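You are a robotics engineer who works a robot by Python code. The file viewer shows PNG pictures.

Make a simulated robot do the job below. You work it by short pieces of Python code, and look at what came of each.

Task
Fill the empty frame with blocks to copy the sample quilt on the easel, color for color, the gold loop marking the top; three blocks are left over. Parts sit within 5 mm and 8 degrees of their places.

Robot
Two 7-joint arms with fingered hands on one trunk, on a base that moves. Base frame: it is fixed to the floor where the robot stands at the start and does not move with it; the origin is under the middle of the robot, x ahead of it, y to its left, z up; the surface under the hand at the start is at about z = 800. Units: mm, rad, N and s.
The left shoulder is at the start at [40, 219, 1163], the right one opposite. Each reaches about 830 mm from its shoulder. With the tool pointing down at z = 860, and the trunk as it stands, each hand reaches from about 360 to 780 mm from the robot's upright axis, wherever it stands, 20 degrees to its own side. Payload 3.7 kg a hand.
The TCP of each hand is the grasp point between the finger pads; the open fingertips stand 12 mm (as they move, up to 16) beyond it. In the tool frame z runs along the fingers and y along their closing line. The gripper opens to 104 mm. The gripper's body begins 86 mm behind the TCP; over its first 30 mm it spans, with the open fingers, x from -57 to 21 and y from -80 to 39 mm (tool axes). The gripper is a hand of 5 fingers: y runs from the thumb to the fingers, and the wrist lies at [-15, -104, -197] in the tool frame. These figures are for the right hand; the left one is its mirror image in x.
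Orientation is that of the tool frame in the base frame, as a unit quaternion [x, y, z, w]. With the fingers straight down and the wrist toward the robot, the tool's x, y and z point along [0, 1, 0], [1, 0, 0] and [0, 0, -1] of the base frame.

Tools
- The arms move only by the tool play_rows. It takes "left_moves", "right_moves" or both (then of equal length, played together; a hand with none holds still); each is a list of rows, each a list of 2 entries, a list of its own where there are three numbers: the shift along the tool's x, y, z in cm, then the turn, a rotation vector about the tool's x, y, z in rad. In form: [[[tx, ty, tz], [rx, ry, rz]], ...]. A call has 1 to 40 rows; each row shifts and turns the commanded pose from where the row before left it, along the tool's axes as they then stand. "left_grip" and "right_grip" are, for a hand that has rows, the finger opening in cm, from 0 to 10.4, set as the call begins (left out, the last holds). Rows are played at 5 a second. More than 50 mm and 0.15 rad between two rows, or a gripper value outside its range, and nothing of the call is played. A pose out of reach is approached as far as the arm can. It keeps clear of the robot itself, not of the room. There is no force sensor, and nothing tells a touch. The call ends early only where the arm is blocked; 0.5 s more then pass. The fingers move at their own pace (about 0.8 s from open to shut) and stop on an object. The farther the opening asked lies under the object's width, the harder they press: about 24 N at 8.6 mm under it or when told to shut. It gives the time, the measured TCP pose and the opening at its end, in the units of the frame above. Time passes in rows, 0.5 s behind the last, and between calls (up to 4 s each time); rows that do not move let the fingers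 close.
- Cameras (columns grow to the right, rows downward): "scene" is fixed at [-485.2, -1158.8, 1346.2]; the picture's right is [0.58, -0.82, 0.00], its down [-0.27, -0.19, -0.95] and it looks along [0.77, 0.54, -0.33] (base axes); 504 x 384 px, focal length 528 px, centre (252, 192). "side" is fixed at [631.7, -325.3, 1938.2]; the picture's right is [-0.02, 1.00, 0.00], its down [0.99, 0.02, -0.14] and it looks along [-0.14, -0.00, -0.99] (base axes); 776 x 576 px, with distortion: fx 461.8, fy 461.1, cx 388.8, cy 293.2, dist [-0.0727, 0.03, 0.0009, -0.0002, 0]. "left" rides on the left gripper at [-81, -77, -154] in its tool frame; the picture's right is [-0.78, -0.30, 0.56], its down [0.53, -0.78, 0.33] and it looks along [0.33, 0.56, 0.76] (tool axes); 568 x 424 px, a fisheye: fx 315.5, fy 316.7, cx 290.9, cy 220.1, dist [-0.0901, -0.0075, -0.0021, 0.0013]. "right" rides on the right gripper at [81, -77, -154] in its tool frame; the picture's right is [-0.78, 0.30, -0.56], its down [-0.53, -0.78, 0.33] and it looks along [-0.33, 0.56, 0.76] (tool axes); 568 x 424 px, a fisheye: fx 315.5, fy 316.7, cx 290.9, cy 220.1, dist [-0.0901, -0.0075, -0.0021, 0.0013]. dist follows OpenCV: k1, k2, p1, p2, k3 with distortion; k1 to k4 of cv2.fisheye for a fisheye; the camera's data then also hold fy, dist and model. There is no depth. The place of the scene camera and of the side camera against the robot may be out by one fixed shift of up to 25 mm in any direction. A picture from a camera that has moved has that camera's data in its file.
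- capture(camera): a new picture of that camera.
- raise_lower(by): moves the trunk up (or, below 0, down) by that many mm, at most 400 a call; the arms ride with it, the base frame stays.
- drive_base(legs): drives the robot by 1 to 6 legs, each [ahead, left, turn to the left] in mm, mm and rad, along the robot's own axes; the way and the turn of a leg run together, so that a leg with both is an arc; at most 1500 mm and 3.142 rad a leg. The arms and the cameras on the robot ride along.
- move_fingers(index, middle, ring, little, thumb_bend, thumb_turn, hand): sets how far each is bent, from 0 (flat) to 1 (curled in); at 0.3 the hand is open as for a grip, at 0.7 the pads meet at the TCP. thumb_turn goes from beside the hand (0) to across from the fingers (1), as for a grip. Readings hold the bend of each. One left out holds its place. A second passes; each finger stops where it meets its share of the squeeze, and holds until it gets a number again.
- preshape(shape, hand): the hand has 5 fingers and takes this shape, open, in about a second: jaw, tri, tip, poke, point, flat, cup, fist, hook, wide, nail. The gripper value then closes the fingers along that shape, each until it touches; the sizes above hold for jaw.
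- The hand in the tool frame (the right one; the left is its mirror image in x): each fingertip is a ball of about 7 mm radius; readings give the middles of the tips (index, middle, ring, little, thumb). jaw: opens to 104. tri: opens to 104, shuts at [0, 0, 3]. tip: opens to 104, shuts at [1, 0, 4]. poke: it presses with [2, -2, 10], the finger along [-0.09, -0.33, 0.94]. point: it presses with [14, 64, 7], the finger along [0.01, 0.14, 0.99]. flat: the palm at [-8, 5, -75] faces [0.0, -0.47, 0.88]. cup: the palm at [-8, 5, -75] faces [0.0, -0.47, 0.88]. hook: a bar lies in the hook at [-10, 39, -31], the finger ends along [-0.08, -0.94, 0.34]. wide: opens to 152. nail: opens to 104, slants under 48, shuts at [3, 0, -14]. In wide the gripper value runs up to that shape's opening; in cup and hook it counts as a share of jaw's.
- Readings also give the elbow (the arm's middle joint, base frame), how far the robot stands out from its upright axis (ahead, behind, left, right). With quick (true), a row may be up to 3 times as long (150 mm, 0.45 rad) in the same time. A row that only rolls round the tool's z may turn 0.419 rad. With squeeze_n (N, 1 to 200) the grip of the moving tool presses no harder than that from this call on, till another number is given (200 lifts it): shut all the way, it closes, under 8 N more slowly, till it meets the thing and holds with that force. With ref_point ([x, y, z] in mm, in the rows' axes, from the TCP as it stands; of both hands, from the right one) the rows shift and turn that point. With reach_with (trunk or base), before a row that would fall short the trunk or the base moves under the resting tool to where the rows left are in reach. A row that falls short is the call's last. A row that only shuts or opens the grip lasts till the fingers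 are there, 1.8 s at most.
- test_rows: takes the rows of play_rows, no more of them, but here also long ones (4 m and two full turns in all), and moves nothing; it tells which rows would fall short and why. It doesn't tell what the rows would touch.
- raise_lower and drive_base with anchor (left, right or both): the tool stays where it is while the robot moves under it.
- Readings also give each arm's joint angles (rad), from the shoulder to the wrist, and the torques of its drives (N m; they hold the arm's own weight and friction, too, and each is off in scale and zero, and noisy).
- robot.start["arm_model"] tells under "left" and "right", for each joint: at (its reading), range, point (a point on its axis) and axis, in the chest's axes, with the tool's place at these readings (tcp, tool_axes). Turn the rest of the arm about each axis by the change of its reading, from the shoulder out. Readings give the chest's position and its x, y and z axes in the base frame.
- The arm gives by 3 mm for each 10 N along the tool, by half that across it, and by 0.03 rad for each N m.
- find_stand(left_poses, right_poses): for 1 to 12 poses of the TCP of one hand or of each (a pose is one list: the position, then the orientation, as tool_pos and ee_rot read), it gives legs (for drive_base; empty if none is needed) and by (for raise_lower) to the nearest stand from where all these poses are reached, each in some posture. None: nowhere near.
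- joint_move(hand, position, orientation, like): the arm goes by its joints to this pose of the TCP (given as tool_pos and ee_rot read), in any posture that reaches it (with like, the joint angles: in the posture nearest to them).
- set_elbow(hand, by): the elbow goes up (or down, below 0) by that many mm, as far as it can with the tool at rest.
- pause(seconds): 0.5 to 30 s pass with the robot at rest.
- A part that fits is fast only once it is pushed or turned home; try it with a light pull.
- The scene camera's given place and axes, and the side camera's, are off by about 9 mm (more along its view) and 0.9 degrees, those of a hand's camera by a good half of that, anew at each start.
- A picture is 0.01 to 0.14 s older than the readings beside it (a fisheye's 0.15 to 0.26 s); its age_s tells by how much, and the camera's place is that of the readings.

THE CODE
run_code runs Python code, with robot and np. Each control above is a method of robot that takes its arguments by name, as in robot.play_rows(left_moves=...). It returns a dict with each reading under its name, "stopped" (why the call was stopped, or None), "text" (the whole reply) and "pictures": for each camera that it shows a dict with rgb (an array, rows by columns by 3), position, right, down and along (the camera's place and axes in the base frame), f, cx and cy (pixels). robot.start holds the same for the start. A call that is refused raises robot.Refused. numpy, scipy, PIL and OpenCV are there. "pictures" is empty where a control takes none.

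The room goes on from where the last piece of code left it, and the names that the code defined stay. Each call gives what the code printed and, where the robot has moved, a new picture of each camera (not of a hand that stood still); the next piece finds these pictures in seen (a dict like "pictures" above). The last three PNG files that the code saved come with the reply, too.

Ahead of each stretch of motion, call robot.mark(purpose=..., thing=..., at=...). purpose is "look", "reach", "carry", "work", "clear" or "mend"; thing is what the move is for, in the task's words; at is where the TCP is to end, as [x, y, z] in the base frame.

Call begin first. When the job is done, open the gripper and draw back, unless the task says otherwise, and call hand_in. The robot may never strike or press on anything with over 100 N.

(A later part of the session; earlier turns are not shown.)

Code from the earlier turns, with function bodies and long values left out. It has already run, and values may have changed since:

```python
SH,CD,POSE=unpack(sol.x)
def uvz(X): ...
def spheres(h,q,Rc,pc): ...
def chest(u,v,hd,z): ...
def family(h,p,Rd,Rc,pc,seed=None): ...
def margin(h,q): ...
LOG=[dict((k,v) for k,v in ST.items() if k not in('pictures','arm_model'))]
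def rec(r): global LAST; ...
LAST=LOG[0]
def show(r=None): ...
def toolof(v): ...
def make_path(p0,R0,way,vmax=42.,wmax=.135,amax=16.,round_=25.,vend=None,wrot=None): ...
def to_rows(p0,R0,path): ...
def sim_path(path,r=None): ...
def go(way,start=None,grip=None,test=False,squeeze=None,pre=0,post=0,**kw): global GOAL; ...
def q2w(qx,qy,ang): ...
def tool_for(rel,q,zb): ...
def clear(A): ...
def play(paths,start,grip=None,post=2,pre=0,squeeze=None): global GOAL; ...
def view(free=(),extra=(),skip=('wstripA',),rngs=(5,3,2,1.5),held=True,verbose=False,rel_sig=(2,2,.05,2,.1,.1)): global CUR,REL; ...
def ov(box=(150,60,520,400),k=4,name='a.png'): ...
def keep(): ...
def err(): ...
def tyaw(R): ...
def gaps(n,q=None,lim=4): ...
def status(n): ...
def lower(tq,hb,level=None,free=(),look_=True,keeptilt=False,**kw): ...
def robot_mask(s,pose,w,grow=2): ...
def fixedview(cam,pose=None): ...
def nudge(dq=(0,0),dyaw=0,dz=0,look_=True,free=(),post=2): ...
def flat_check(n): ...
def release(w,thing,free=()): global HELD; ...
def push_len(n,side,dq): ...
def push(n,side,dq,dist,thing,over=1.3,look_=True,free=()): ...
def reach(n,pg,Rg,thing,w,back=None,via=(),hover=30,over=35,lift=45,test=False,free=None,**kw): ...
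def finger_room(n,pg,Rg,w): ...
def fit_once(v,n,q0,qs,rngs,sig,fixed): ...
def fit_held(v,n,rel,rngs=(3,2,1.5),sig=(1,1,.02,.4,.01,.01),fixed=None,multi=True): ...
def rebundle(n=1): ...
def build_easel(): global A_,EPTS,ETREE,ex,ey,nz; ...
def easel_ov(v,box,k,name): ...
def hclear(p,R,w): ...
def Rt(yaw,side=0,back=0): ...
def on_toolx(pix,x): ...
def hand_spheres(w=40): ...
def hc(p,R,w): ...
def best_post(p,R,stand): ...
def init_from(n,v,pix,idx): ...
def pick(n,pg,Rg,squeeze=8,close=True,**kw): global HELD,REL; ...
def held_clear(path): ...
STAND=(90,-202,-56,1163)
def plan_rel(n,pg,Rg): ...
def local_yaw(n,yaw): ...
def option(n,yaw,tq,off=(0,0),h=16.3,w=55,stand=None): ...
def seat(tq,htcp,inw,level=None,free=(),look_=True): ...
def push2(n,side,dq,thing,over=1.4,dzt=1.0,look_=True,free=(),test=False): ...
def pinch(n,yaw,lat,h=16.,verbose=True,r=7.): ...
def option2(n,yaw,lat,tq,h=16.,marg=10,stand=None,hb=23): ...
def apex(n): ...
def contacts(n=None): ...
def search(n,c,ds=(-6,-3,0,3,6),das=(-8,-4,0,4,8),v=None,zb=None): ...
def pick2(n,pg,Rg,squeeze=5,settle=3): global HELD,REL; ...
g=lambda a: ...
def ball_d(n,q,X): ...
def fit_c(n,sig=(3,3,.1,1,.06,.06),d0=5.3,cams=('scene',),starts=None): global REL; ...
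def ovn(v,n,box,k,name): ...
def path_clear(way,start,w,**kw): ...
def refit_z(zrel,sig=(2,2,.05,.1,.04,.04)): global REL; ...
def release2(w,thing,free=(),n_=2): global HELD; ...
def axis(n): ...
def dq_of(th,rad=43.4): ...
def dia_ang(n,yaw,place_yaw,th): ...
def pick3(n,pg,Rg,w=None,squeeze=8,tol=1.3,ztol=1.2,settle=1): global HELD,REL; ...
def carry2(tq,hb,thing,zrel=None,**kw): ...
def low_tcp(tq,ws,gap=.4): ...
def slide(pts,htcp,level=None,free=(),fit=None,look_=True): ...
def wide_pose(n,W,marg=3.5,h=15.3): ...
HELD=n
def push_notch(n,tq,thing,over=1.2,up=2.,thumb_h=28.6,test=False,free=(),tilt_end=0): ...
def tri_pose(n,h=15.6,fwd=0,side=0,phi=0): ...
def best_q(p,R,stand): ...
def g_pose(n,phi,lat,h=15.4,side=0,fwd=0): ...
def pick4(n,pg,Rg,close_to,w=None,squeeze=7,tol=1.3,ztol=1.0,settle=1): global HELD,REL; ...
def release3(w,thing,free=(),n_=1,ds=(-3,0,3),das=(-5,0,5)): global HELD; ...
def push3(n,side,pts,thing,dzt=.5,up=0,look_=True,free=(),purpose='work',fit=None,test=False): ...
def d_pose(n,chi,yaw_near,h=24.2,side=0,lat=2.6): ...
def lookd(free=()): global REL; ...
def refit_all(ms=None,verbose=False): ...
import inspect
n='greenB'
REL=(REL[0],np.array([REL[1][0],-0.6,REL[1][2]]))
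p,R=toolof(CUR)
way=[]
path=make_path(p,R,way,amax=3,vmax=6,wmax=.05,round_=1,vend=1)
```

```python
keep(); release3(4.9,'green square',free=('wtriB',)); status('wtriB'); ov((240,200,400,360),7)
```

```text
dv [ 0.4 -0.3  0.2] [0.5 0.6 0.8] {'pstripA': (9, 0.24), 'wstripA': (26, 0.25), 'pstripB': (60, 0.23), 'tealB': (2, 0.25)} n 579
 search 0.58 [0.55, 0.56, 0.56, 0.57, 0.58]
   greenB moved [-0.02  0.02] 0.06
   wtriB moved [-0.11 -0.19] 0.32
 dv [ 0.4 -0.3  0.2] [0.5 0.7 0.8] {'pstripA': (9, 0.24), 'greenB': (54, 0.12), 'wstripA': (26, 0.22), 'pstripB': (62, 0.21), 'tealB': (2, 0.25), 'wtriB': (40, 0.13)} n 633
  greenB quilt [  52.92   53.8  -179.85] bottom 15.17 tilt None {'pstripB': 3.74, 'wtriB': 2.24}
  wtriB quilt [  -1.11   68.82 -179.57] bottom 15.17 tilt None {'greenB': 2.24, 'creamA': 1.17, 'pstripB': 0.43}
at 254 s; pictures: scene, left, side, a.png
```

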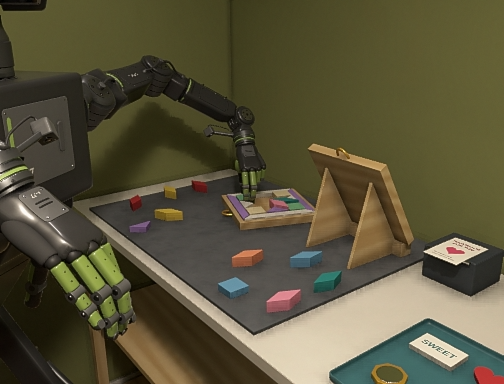

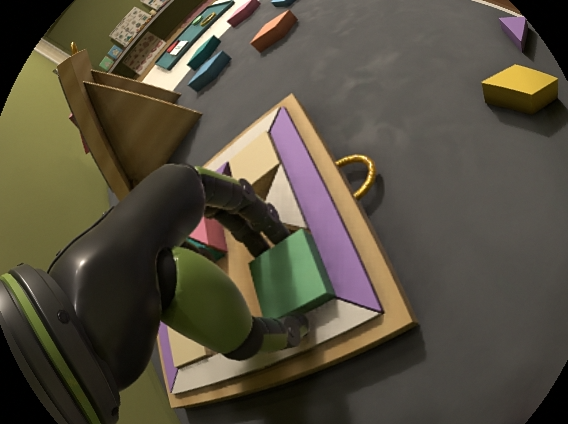

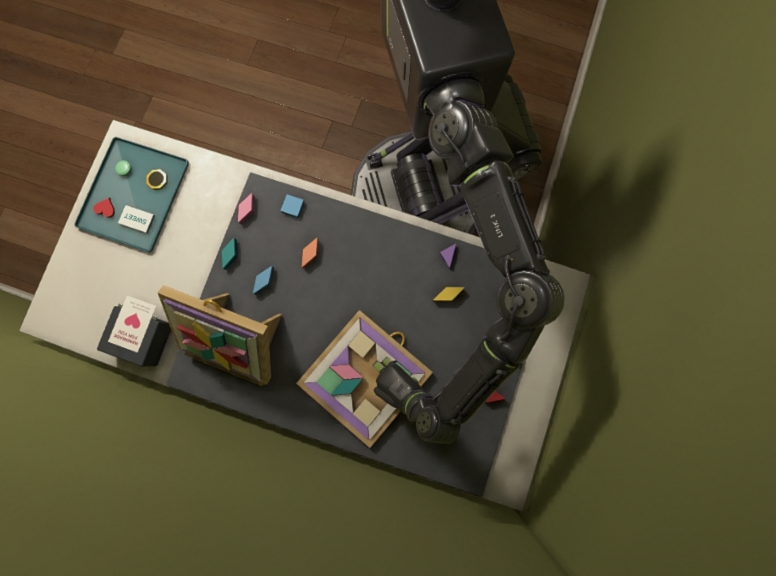

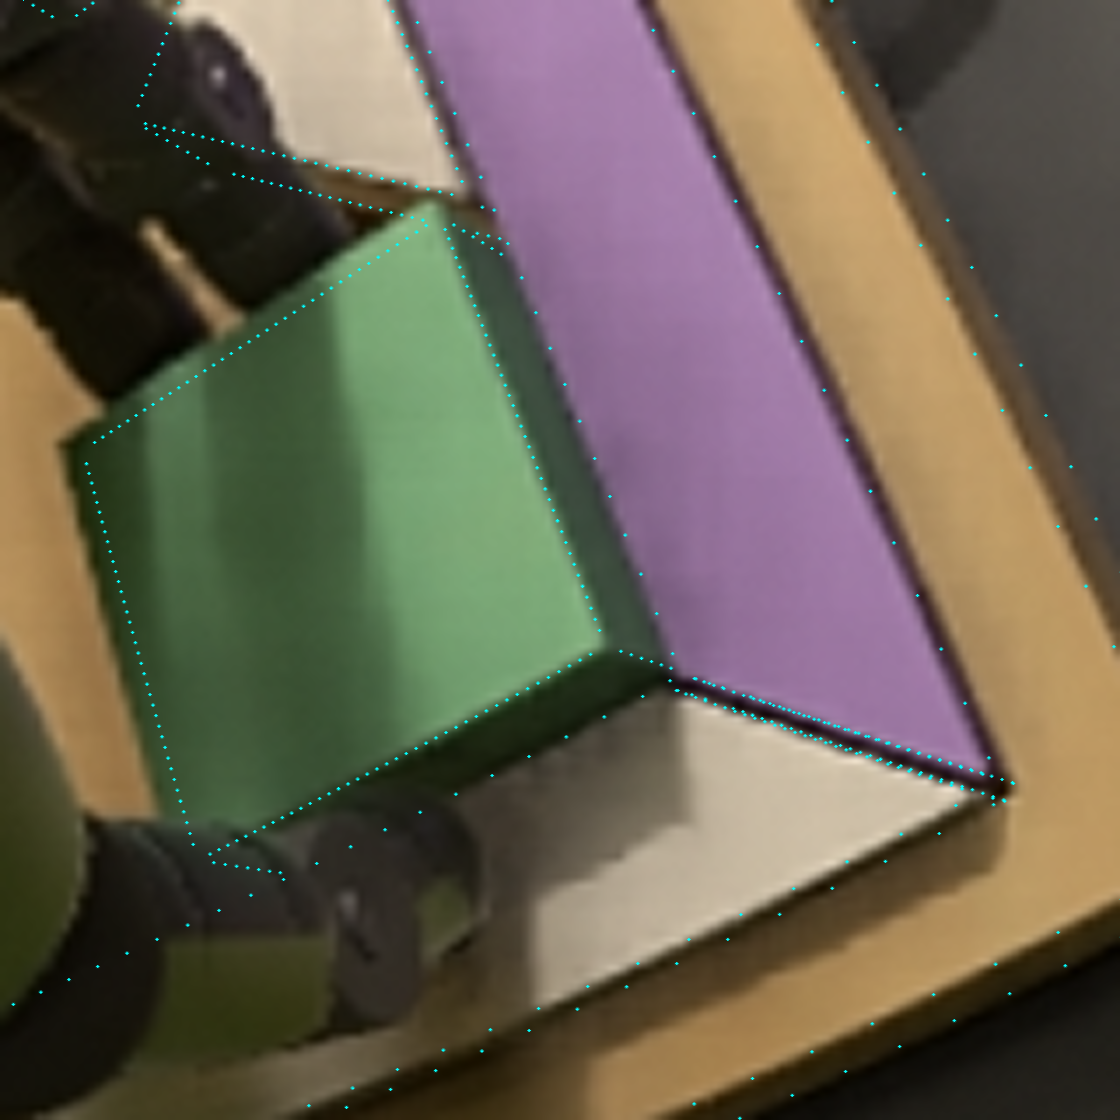

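```python
print(LAST['left_width'],LAST['left_fingertips'],LAST['left_bend'])
view(skip=(n,)); 
search(n,q2w(55.5,56.8,180),ds=(-2,0,2),das=(-3,0,3),zb=SH['z0']+SH['ff']); status(n); ov((240,200,400,360),7)
```

```text
47.4 [[-8.9, 30.3, 3.4], [7.9, 31.4, 4.4], [24.8, -3.6, -66.3], [36.0, -6.1, -70.0], [-0.4, -32.1, 2.8]] [0.52, 0.52, 1.0, 1.0, 0.52, 1.0]
 dv [ 0.4 -0.3  0.2] [0.5 0.7 0.8] {'pstripA': (9, 0.25), 'ptriA': (10, 0.21), 'wstripA': (26, 0.22), 'pstripB': (62, 0.22), 'tealB': (2, 0.24)} n 585
 search 0.58 [0.56, 0.56, 0.56, 0.57, 0.58]
  greenB quilt [  52.89   53.78 -179.91] bottom 15.17 tilt None {'pstripB': 3.73, 'wtriB': 2.24}
at 254 s; pictures: a.png
```

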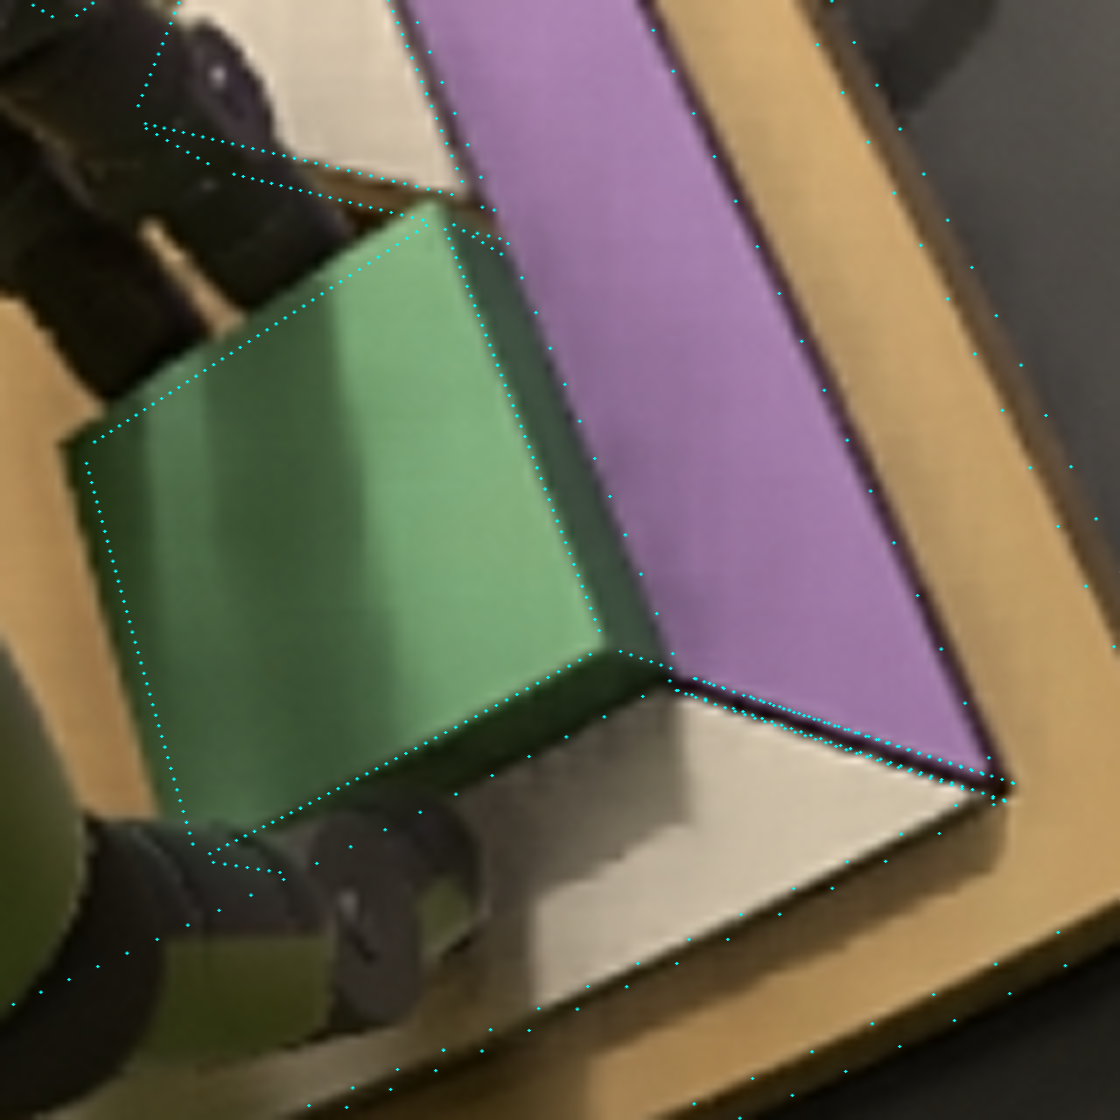

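```python
r=rec(robot.pause(seconds=.5)); print(LAST['left_width'],LAST['left_fingertips'],LAST['left_bend'])
view(skip=(n,)); 
search(n,q2w(55.5,56.8,180),ds=(-2,0,2),das=(-3,0,3),zb=SH['z0']+SH['ff']); status(n); ov((240,200,400,360),7)
```

```text
47.6 [[-8.9, 30.3, 3.4], [7.9, 31.4, 4.4], [24.8, -3.6, -66.3], [36.0, -6.1, -70.0], [-0.4, -32.1, 2.8]] [0.52, 0.52, 1.0, 1.0, 0.52, 1.0]
 dv [ 0.7 -0.3  0. ] [0.3 0.1 0.7] {'pstripA': (8, 0.22), 'ptriA': (10, 0.24), 'wstripA': (26, 0.25), 'pstripB': (63, 0.3)} n 589
 search 0.92 [0.92, 0.92, 0.92, 0.92, 0.92]
  greenB quilt [  55.88   55.73 -179.21] bottom 15.17 tilt None {'wstripA': 0.83, 'pstripB': 1.67, 'wtriB': 3.07}
at 255 s; pictures: scene, side, a.png
```

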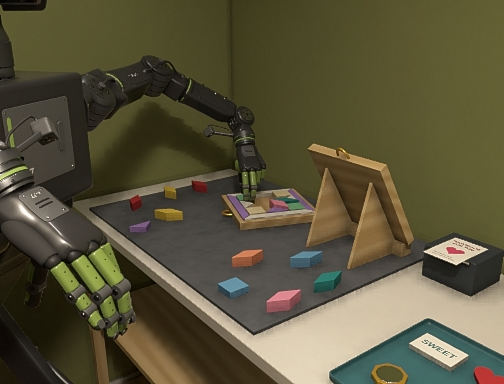

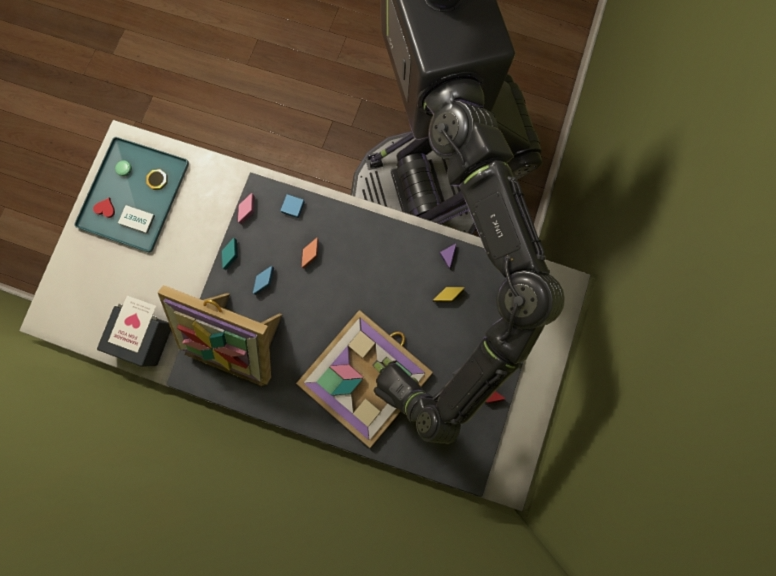

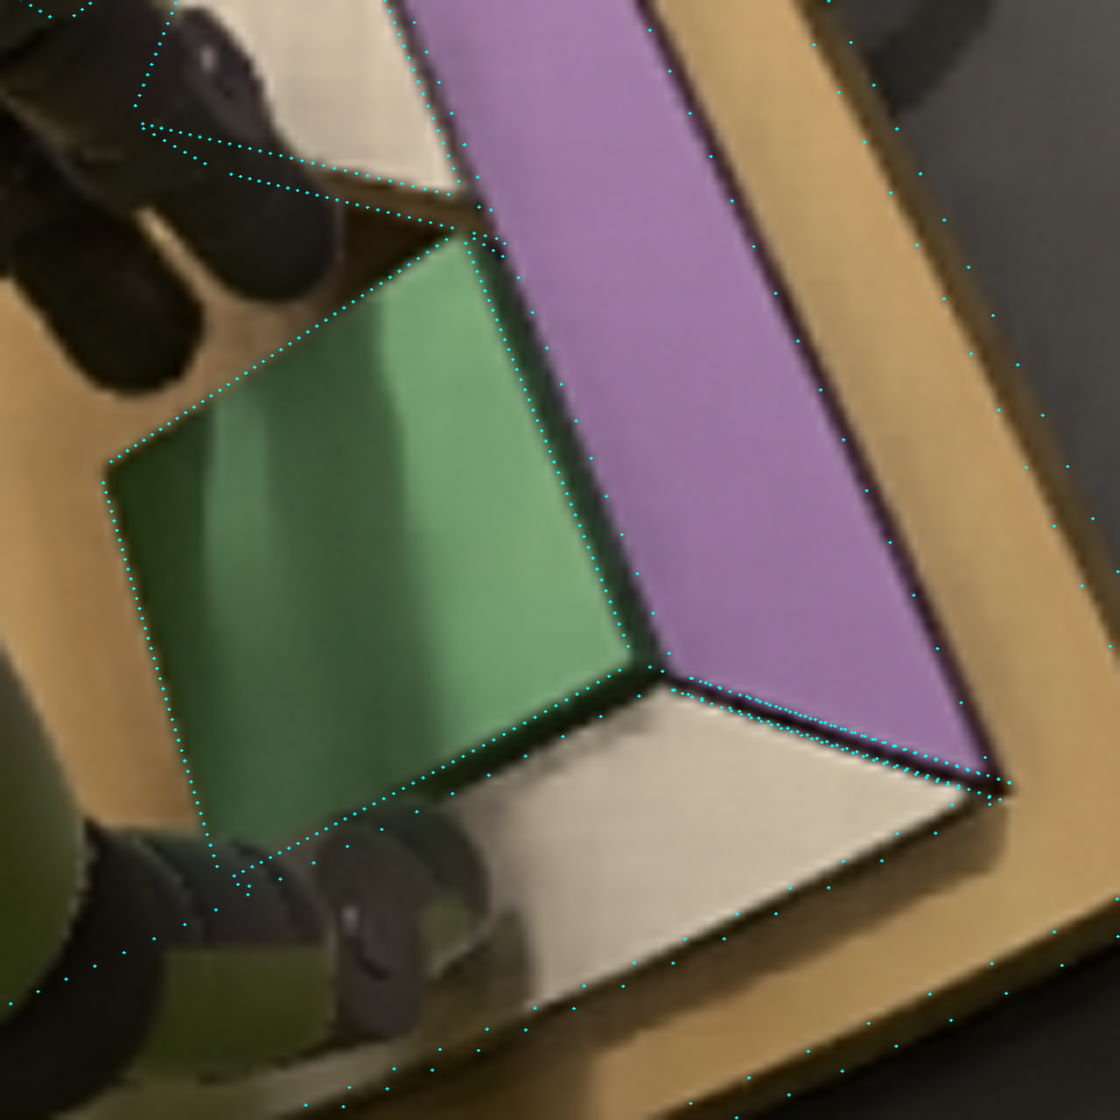

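```python
view(free=[n]); status(n); keep(); print(flat_check(n))
n='ptriB'; print(apex(n))
pinch(n,apex(n),0,h=15.6)
for fwd,side in ((0,0),):
    pg,Rg=tri_pose(n,15.6,fwd,side); rel=plan_rel(n,pg,Rg); pd,Rd=tool_for(rel,q2w(68.3,0,90),SH['z0']+23.7)
    print(best_post(pg,Rg,STAND),tyaw(Rd),best_post(pd,Rd,STAND),hclear(pd,Rd,30),rel[1])
reach(n,pg,Rg,'purple triangle',None,test=True,hover=0,over=50)
reach(n,pg,Rg,'purple triangle',None,test=True)
```

```text
greenB moved [-0.01 -0.01] -0.05
 dv [ 0.8 -0.3 -0. ] [0.3 0.2 0.6] {'pstripA': (8, 0.24), 'greenB': (75, 0.14), 'ptriA': (10, 0.23), 'wstripA': (25, 0.25), 'pstripB': (63, 0.28)} n 664
  greenB quilt [  55.86   55.73 -179.26] bottom 15.17 tilt None {'wstripA': 0.87, 'pstripB': 1.68, 'wtriB': 3.06}
 held moved xyz [ 0.1   0.03 -0.04] yaw,tilt deg [ 0.05  0.44 -0.46] score [0.93, 0.93, 0.94, 0.94, 0.93, 0.93, 0.89] n 77 med 0.08 [] sd z,yaw 0.65 0.17
  greenB quilt [  55.95   55.68 -179.21] bottom 15.13 tilt [0.08 0.63] {'wstripA': 0.76, 'pstripB': 1.72, 'wtriB': 3.16}
(np.float64(-0.04185616570600281), np.float64(0.6398018692849652))
273.13316844961855
   ptriB yaw 273.1 lat 0 w 25.7 [('idx', 'y19.8 e0 ends 39/5 ang -45'), ('mid', 'y19.8 e1 ends 5/39 ang 45'), ('th', 'y-19.8 e2 ends 32/32 ang -0')]
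(0.1, 2.41) -111.7 (0.55, 0.81) easel 209(12) far 69(0) mat 42(15) [ 0.    -1.825 15.6  ]
 to [425. -52. 825.] -86.9
14 rows every row is in reach (np.False_, 0.03, {'far': 121, 'left': 70, 'easel': 221, 'table': 202}, array([ 1.  ,  2.43, -2.26,  2.41,  2.7 , -0.21, -2.08]))
 to [425. -52. 825.] -86.9
14 rows left hand would fall short: row 11 (row 11: joint 2, 5 at its end (1 is at the shoulder); short by 16.0 mm and 0.017 rad; another posture of the arm reaches the last pose; with reach_with the robot looks for a place from which the rows are in reach) (np.False_, 0.03, {'far': 121, 'left': 82, 'easel': 221, 'table': 202}, array([ 0.88,  2.5 , -2.15,  2.47,  2.82, -0.27, -2.16]))
at 255 s; pictures: scene, side
```

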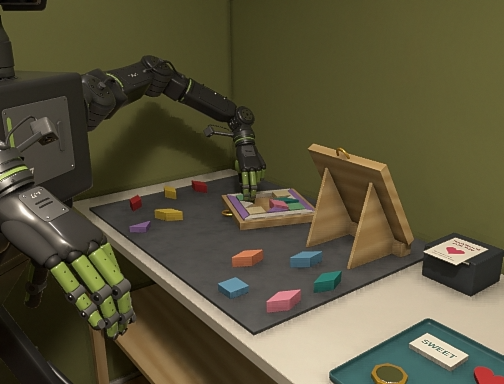

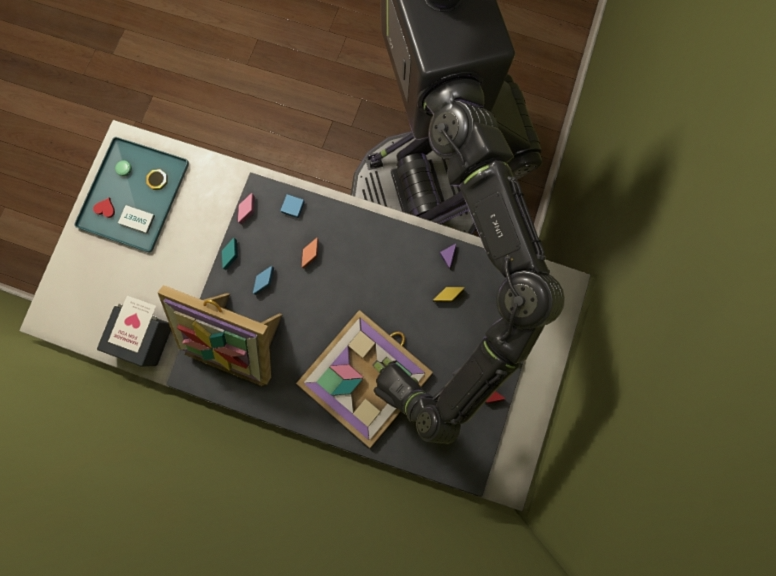

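```python
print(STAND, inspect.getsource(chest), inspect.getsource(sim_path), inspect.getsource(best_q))
jobs=[]
pg,Rg=tri_pose('ptriB',15.6); rel=plan_rel('ptriB',pg,Rg); pd,Rd=tool_for(rel,q2w(68.3,0,90),SH['z0']+23.7)
jobs.append(('ptriB',pg,Rg,pd,Rd))
for m,chi,yn,th,py in [('redB',67.5,-16,157.5,-66.7),('yellowB',67.5,-24,112.5,-111.7),('yellowA',-67.5,-116,-67.5,-66.7),('redA',-67.5,-13,-22.5,-21.7),('redA',67.5,-58,-22.5,-66.7),('tealA',-67.5,-66,67.5,-111.7),('pinkA',67.5,-116,22.5,-21.7),('pinkA',-67.5,-71,22.5,23.3)]:
    pg,Rg=d_pose(m,chi,yn); rel=plan_rel(m,pg,Rg); a=dia_ang(m,tyaw(Rg),py,th); pd,Rd=tool_for(rel,q2w(*dq_of(th,43.5),a),SH['z0']+28); jobs.append((m+' %.1f'%th,pg,Rg,pd,Rd))
for nm,pg,Rg,pd,Rd in jobs:
    print(nm,tyaw(Rg),tyaw(Rd),hclear(pg,Rg,45),'|',hclear(pd,Rd,45))
    for dz in (0,40,70):
        st=list(STAND); st[3]=st[3]+dz
        print('   ',dz,best_post(pg,Rg,st),best_post(pg+[0,0,50],Rg,st),'|',best_post(pd,Rd,st))
```

```text
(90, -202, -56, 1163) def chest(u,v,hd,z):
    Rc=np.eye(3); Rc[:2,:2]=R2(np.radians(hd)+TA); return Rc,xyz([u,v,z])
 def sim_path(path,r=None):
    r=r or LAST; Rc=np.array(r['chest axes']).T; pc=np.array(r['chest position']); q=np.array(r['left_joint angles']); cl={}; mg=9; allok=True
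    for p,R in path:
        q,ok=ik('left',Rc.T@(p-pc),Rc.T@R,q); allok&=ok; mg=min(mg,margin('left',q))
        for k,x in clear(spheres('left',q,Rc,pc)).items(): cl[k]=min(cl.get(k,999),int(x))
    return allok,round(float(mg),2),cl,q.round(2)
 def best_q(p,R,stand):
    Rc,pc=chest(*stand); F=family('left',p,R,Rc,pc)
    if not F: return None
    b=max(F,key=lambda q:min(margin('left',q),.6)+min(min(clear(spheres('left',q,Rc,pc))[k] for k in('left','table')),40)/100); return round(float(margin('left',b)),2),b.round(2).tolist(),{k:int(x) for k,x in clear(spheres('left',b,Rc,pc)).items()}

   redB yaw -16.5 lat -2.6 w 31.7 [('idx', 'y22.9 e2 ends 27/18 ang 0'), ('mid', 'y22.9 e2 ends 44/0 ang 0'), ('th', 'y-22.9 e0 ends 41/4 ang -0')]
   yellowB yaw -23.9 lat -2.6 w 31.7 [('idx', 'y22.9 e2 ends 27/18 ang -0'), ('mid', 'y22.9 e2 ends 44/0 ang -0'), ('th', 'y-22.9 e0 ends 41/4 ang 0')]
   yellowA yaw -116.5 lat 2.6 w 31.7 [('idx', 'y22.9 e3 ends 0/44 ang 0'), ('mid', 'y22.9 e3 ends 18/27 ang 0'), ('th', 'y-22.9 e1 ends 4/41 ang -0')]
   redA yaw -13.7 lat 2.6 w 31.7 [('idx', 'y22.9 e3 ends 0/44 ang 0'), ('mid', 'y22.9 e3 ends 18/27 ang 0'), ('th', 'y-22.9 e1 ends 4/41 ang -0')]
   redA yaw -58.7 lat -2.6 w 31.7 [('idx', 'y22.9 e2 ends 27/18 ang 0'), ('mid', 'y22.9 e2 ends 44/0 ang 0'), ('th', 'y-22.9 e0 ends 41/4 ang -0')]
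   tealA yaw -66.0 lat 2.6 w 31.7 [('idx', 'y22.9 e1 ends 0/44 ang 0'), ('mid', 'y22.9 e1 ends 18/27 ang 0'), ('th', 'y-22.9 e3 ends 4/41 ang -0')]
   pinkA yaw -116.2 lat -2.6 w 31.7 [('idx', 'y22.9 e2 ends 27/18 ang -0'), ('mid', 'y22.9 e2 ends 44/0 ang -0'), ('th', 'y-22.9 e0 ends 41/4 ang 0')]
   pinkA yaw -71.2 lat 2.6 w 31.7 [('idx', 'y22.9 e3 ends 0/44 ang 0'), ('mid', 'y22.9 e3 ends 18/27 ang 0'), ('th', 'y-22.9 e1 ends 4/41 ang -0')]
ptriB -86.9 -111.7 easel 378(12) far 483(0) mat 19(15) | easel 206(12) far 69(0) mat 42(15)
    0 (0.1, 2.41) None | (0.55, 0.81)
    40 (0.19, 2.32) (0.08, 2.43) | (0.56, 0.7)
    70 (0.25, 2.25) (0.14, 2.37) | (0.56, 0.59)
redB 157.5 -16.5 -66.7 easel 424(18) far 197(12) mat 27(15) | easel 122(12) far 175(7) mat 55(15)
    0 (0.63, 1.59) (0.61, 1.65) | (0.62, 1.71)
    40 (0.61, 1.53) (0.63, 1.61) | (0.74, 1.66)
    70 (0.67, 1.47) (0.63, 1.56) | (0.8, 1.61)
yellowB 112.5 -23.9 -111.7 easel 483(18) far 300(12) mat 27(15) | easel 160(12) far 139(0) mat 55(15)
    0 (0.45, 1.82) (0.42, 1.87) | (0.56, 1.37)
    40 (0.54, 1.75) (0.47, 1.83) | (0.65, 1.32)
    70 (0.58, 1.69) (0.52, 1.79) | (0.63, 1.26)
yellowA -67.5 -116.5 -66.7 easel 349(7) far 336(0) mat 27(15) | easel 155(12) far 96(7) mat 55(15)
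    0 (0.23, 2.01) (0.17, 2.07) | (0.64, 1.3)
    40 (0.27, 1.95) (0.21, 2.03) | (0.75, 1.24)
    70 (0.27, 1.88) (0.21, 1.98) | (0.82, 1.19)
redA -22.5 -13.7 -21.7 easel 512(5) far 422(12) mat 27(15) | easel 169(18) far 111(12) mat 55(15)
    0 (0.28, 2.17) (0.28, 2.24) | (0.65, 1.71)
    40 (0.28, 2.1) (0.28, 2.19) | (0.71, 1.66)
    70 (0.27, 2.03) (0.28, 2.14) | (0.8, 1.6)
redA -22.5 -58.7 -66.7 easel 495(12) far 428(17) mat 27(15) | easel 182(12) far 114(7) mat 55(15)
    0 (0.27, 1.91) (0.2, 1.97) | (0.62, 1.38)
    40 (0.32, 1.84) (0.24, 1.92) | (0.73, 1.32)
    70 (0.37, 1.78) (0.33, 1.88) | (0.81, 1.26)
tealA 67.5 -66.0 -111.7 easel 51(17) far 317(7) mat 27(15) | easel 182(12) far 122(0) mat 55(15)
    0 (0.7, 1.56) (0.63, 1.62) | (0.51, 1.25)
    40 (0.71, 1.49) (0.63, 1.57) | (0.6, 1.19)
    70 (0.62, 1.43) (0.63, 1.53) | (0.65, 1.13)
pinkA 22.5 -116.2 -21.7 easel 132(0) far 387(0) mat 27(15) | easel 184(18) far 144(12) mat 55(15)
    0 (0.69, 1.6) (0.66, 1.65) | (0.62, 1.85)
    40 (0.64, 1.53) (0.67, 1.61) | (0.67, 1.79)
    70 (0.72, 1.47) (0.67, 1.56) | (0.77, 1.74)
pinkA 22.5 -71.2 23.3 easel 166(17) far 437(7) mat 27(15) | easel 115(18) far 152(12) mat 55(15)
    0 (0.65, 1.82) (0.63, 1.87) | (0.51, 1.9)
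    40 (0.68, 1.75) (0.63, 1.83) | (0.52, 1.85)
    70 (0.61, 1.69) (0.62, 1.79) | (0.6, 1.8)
at 255 s; pictures: none, as the robot has not moved
```

```python
robot.mark(purpose='clear',thing='green square',at=[*(toolof(CUR)[0]+[0,0,60]).round()])
rec(robot.raise_lower(by=60)); show(); STAND=(90,-202,-56,LAST['chest position'][2]); view(free=['greenB']); status('greenB')
pg,Rg=tri_pose(n,15.6)
p,R=toolof(CUR); way=[(pg+[0,0,60],Rg),(pg+[0,0,28],Rg)]
go(way,start=(p,R),test=True,vmax=42,round_=30,amax=12,vend=8)
```

```text
t 255.9 stopped None | tcp [ 686.8 -296.   906.5] uvz [744.  -75.8 906.5] yaw -111.14 tilt [-0.46  0.77] w 48.7
  q [ 0.76  1.71 -1.41  1.15  2.69 -1.2  -1.95] elbow [ 546.   76. 1246.] base [  90. -202.] -56.0 chest z 1223.7 {'far': 119, 'left': 170, 'easel': 218, 'table': 254}
  tips [[-9.0, 32.8, 3.7], [7.9, 31.4, 4.4], [24.0, -7.4, -56.2], [37.0, -7.8, -62.1], [-0.4, -32.1, 2.8]] [0.51, 0.52, 0.95, 0.96, 0.5, 1.0]
   greenB moved [-0.12 -0.01] -0.26
 dv [ 0.5 -2.3 -1.7] [ 0.   2.1 -1.6] {'greenB': (75, 0.08), 'ptriA': (7, 0.23), 'pstripB': (42, 0.45), 'tealB': (19, 0.31), 'pinkB': (14, 0.21)} n 555
  greenB quilt [  55.77   55.82 -179.52] bottom 15.17 tilt None {'wstripA': 1.05, 'pstripB': 1.7, 'wtriB': 2.98}
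13 rows every row is in reach (np.True_, 0.03, {'far': 129, 'left': 65, 'easel': 218, 'table': 231}, array([ 1.1 ,  2.35, -2.4 ,  2.34,  2.77, -0.16, -2.21]))
at 256 s; pictures: scene, right, left, side
```

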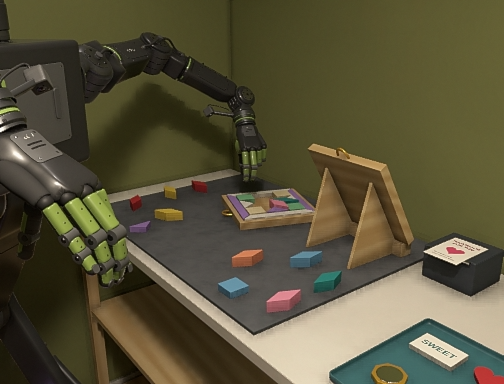

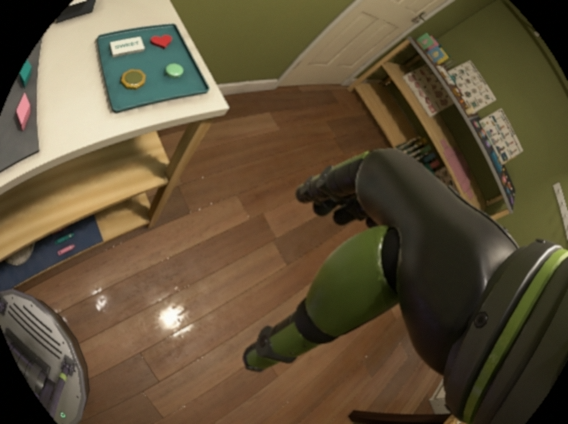

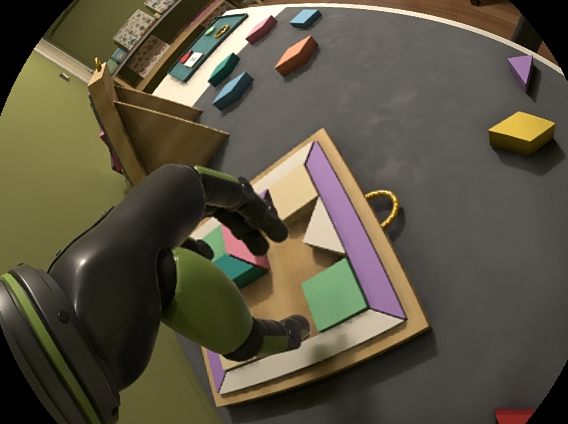

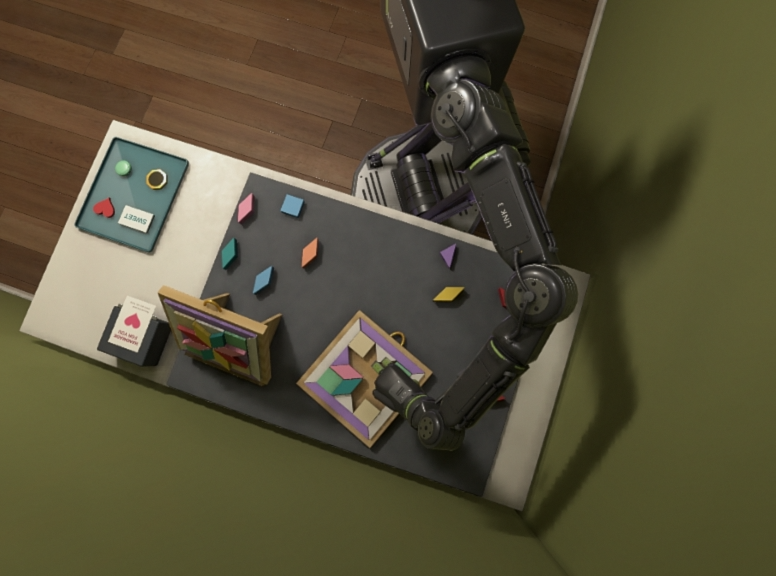

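```python
keep()
Rc,pc=chest(*STAND)
for dz in (60,28,0):
    F=family('left',pg+[0,0,dz],Rg,Rc,pc)
    print(dz,[(round(float(margin('left',q)),2),int(clear(spheres('left',q,Rc,pc))['left'])) for q in F])
print(best_q(pg,Rg,STAND))
print(finger_room(n,pg,Rg,40))
path=make_path(p,R,way,vmax=42,round_=30,amax=12,vend=8); print([np.round(uvz(a)-[0,0,SH['z0']]).tolist() for a,b in path])
```

```text
60 [(0.03, 117), (0.1, 139), (0.1, 161), (0.1, 186), (0.1, 209), (0.03, 209)]
28 [(0.03, 118), (0.13, 140), (0.17, 163), (0.17, 188), (0.17, 209), (0.13, 209), (0.03, 209)]
0 [(0.03, 116), (0.12, 138), (0.21, 162), (0.24, 187), (0.21, 209), (0.17, 209), (0.11, 209), (0.03, 209)]
(0.24, [-0.84, -0.15, 1.12, 2.27, 1.32, -1.58, -1.4], {'far': 482, 'left': 187, 'easel': 378, 'table': 135})
{}
[[735.0, -76.0, 99.0], [718.0, -75.0, 98.0], [689.0, -73.0, 95.0], [651.0, -70.0, 93.0], [611.0, -67.0, 90.0], [572.0, -64.0, 87.0], [532.0, -60.0, 84.0], [493.0, -57.0, 81.0], [459.0, -55.0, 78.0], [433.0, -53.0, 75.0], [425.0, -52.0, 60.0], [425.0, -52.0, 48.0], [425.0, -52.0, 44.0]]
at 256 s; pictures: none, as the robot has not moved
```

```python
rel=plan_rel(n,pg,Rg); pd,Rd=tool_for(rel,q2w(67,0,90),SH['z0']+23.7)
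full=make_path(p,R,way,vmax=42,round_=30,amax=12,vend=8)+make_path(*way[-1],[(pg,Rg)],amax=8,vend=5)+make_path(pg,Rg,[(pg+[0,0,40],Rg),(pd+[0,0,30],Rd),(pd,Rd)],vmax=40,amax=14,round_=25)
print(len(full),robot.test_rows(left_moves=to_rows(p,R,full)[:40])['text'].split('\nleft fingertips')[0],sim_path(full))
print([np.round(j['range'],2).tolist() for j in robot.start['arm_model']['left']['joints']] if 'joints' in robot.start['arm_model']['left'] else robot.start['arm_model']['left'].keys())
for k in (8,10,13,18): print(sim_path(full[:k]))
```

```text
32 every row is in reach (np.True_, 0.03, {'far': 69, 'left': 60, 'easel': 204, 'table': 194}, array([ 0.85,  1.38, -1.51,  0.63,  2.69, -1.35, -2.07]))
dict_keys(['at', 'range', 'point', 'axis', 'slides', 'tcp', 'tool_axes'])
(np.True_, 0.03, {'far': 129, 'left': 89, 'easel': 218, 'table': 257}, array([ 0.9 ,  2.29, -2.01,  2.25,  2.83, -0.36, -2.07]))
(np.True_, 0.03, {'far': 129, 'left': 74, 'easel': 218, 'table': 257}, array([ 0.98,  2.4 , -2.24,  2.39,  2.8 , -0.22, -2.16]))
(np.True_, 0.03, {'far': 129, 'left': 65, 'easel': 218, 'table': 231}, array([ 1.1 ,  2.35, -2.4 ,  2.34,  2.77, -0.16, -2.21]))
(np.True_, 0.03, {'far': 129, 'left': 60, 'easel': 218, 'table': 203}, array([ 1.22,  2.3 , -2.51,  2.27,  2.76, -0.13, -2.23]))
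at 256 s; pictures: scene, side
```

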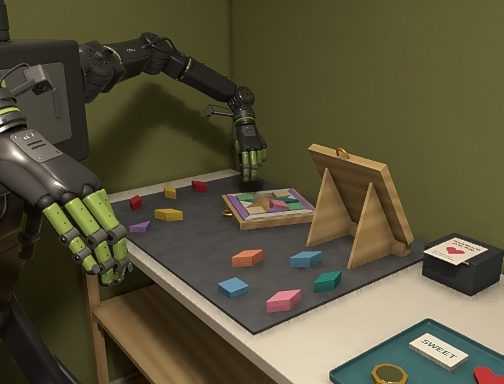

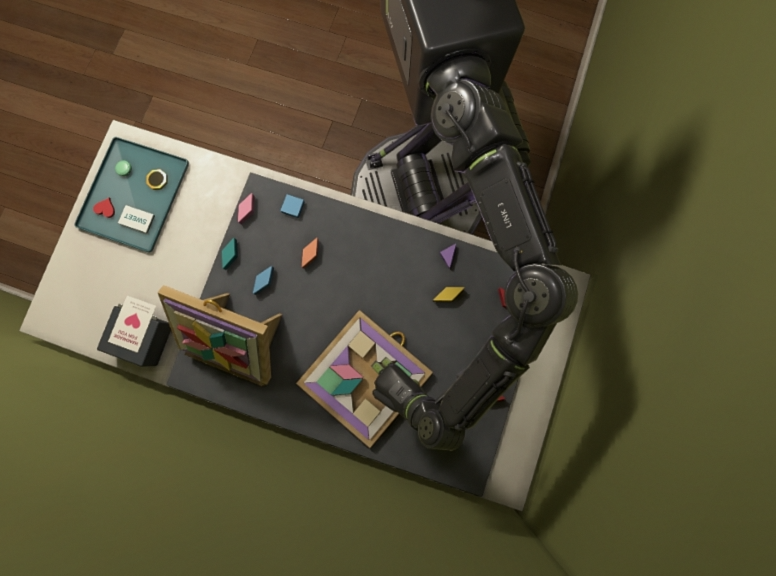

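```python
robot.mark(purpose='reach',thing='purple triangle',at=[*pg.round()])
go(way,start=toolof(CUR),post=2,grip=3.9,vmax=38,round_=30,amax=12,vend=7); show(); view(free=[n]); err(); ov((220,190,400,370),6)
```

```text
t 259.8 stopped None | tcp [ 391.  -175.5  851.9] uvz [425.7 -49.8 851.9] yaw -87.32 tilt [0.03 0.23] w 39.6
  q [ 1.2   2.42 -2.4   2.32  2.35 -0.25 -1.81] elbow [ 353.  191. 1292.] base [  90. -202.] -56.0 chest z 1223.8 {'far': 480, 'left': 55, 'easel': 385, 'table': 227}
  tips [[-9.1, 27.5, 3.5], [8.2, 26.9, 3.8], [25.4, -6.6, -55.0], [37.0, -7.8, -60.7], [0.0, -28.4, 3.1]] [0.55, 0.55, 0.95, 0.96, 0.54, 1.0]
   ptriB moved [-0.12 -0.25] -0.1
 dv [-0.1 -0.9 -1.5] [-2.2 -0.6  1.2] {'ptriB': (80, 0.1)} n 152
 track err [0.07 1.84 0.96] [-5.   2.9 -8. ] tq [2.45, 0.26, -0.27]
at 260 s; pictures: scene, left, side, a.png
```

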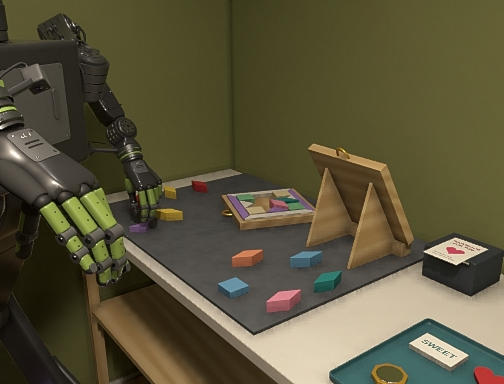

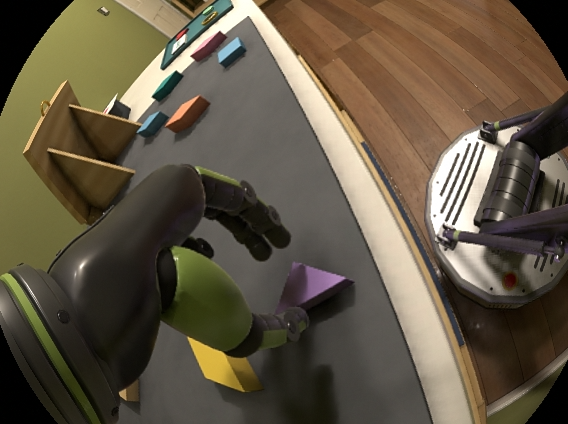

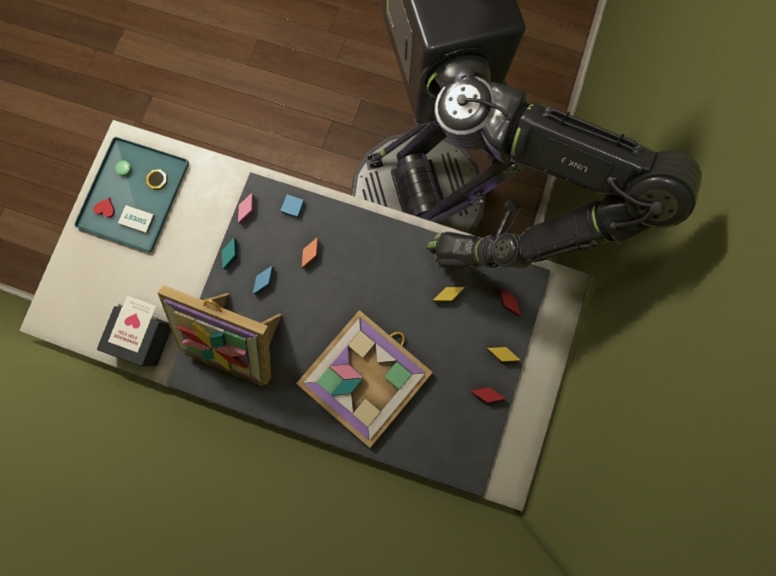

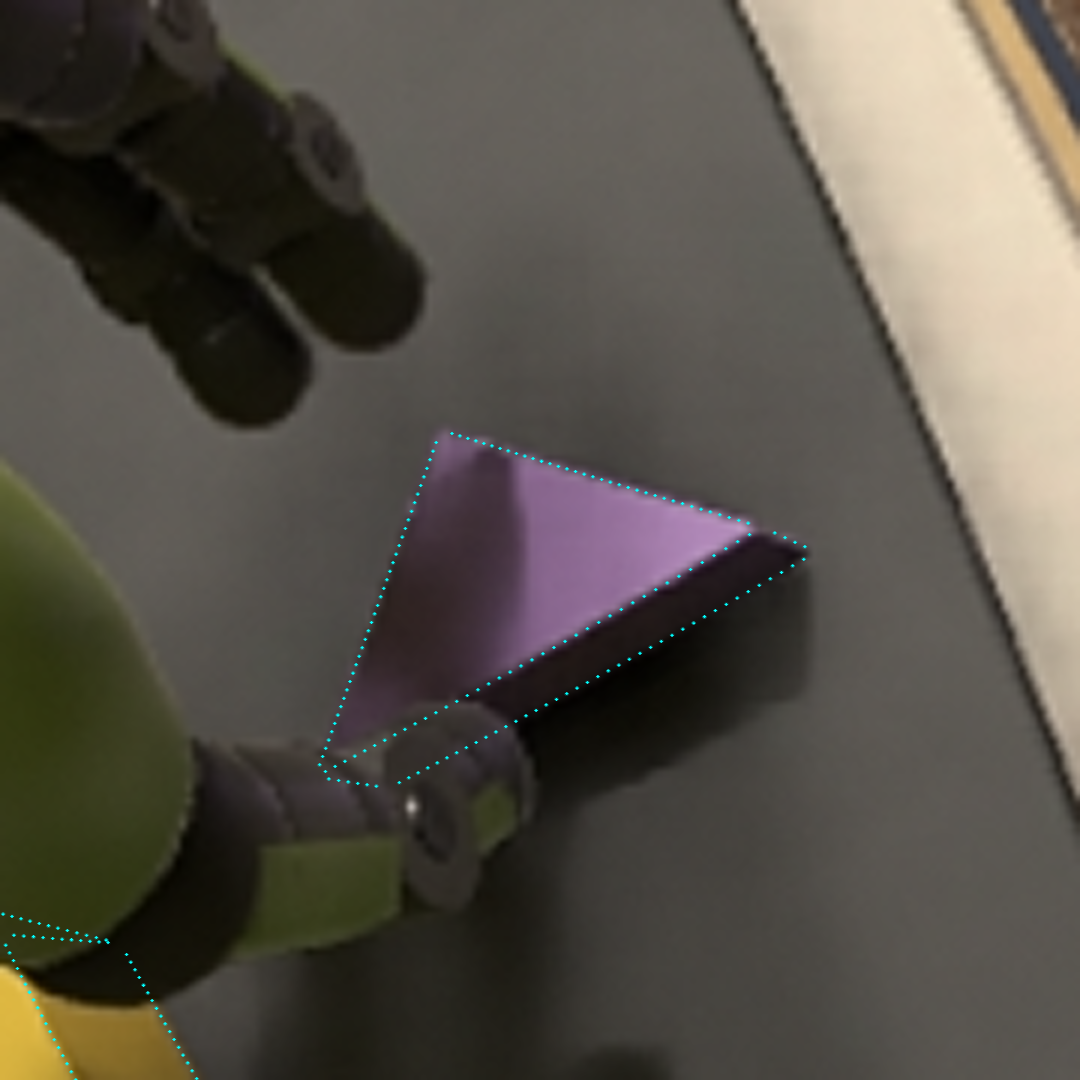

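```python
keep(); pg,Rg=tri_pose(n,15.5)
print([round(l['left_width'],1) for l in LOG[-70:]])
print(sim_path(make_path(*toolof(CUR),[(pg,Rg)],amax=8,vend=5)))
pick4(n,pg,Rg,1.3,squeeze=7); show(); ov((220,190,400,370),6)
```

```text
[41.9, 41.3, 41.5, 50.7, 51.4, 42.5, 42.5, 13.3, 0.1, 51.8, 51.8, 24.6, 19.4, 19.4, 18.9, 18.8, 46.3, 58.1, 58.1, 41.4, 40.7, 40.4, 51.3, 52.2, 50.8, 42.4, 30.1, 29.7, 29.4, 37.0, 39.4, 81.1, 21.9, 21.0, 19.6, 32.8, 33.3, 47.7, 47.7, 31.9, 28.8, 28.8, 28.8, 39.4, 41.4, 41.4, 41.4, 28.4, 27.8, 26.5, 26.5, 26.4, 36.0, 35.9, 54.7, 40.5, 39.1, 39.6, 39.3, 51.8, 51.9, 57.4, 41.6, 41.4, 41.4, 41.5, 47.4, 47.6, 48.7, 39.6]
(np.True_, 0.05, {'far': 482, 'left': 54, 'easel': 378, 'table': 200}, array([ 1.28,  2.35, -2.52,  2.27,  2.33, -0.17, -1.82]))
   ptriB moved [0.19 0.13] -0.12
 dv [-0.5  0.6 -0. ] [-1.5  1.1  1. ] {'ptriB': (74, 0.12)} n 165
 track err [ 1.3  -0.55 -1.27] [-6.1 -0.1  3.4] tq [3.41, 0.24, -0.22]
 off in tool axes [1.4  0.2  1.27]
 corrected
 dv [-0.   0.3 -0.2] [-0.2  0.2  1.3] {} n 95
 search 0.73 [0.71, 0.72, 0.72, 0.72, 0.73]
   ptriB moved [0.03 0.03] 0.05
 dv [ 0.   0.4 -0.2] [-0.6  0.4  1.3] {'ptriB': (47, 0.11)} n 142
 track err [ 0.24  0.57 -0.51] [3.6 0.9 4.6] tq [3.67, 0.31, -0.26]
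 width 21.4 tips [[-9.2, 16.8, 3.9], [8.7, 18.0, 2.9], [0.4, -18.3, 2.0]] [0.62, 0.62, 0.98, 0.99, 0.61, 1.0] rel [ 0.34 -0.82 14.99]
   ['idx e0 d4.4 ends 35/10 below top 4.4', 'mid e1 d4.2 ends 7/38 below top 3.4', 'th e2 d6.9 ends 31/32 below top 2.4']
t 263.0 stopped None | tcp [ 389.3 -176.7  824.4] uvz [424.4 -51.5 824.4] yaw -86.64 tilt [-0.03 -0.23] w 21.4
  q [ 1.28  2.36 -2.51  2.26  2.32 -0.18 -1.8 ] elbow [ 365.  198. 1268.] base [  90. -202.] -56.0 chest z 1223.8 {'far': 481, 'left': 53, 'easel': 379, 'table': 200}
  tips [[-9.2, 16.8, 3.9], [8.7, 18.0, 2.9], [24.9, -7.9, -59.5], [35.1, -8.2, -66.4], [0.4, -18.3, 2.0]] [0.62, 0.62, 0.98, 0.99, 0.61, 1.0]
at 263 s; pictures: scene, left, side, a.png
```

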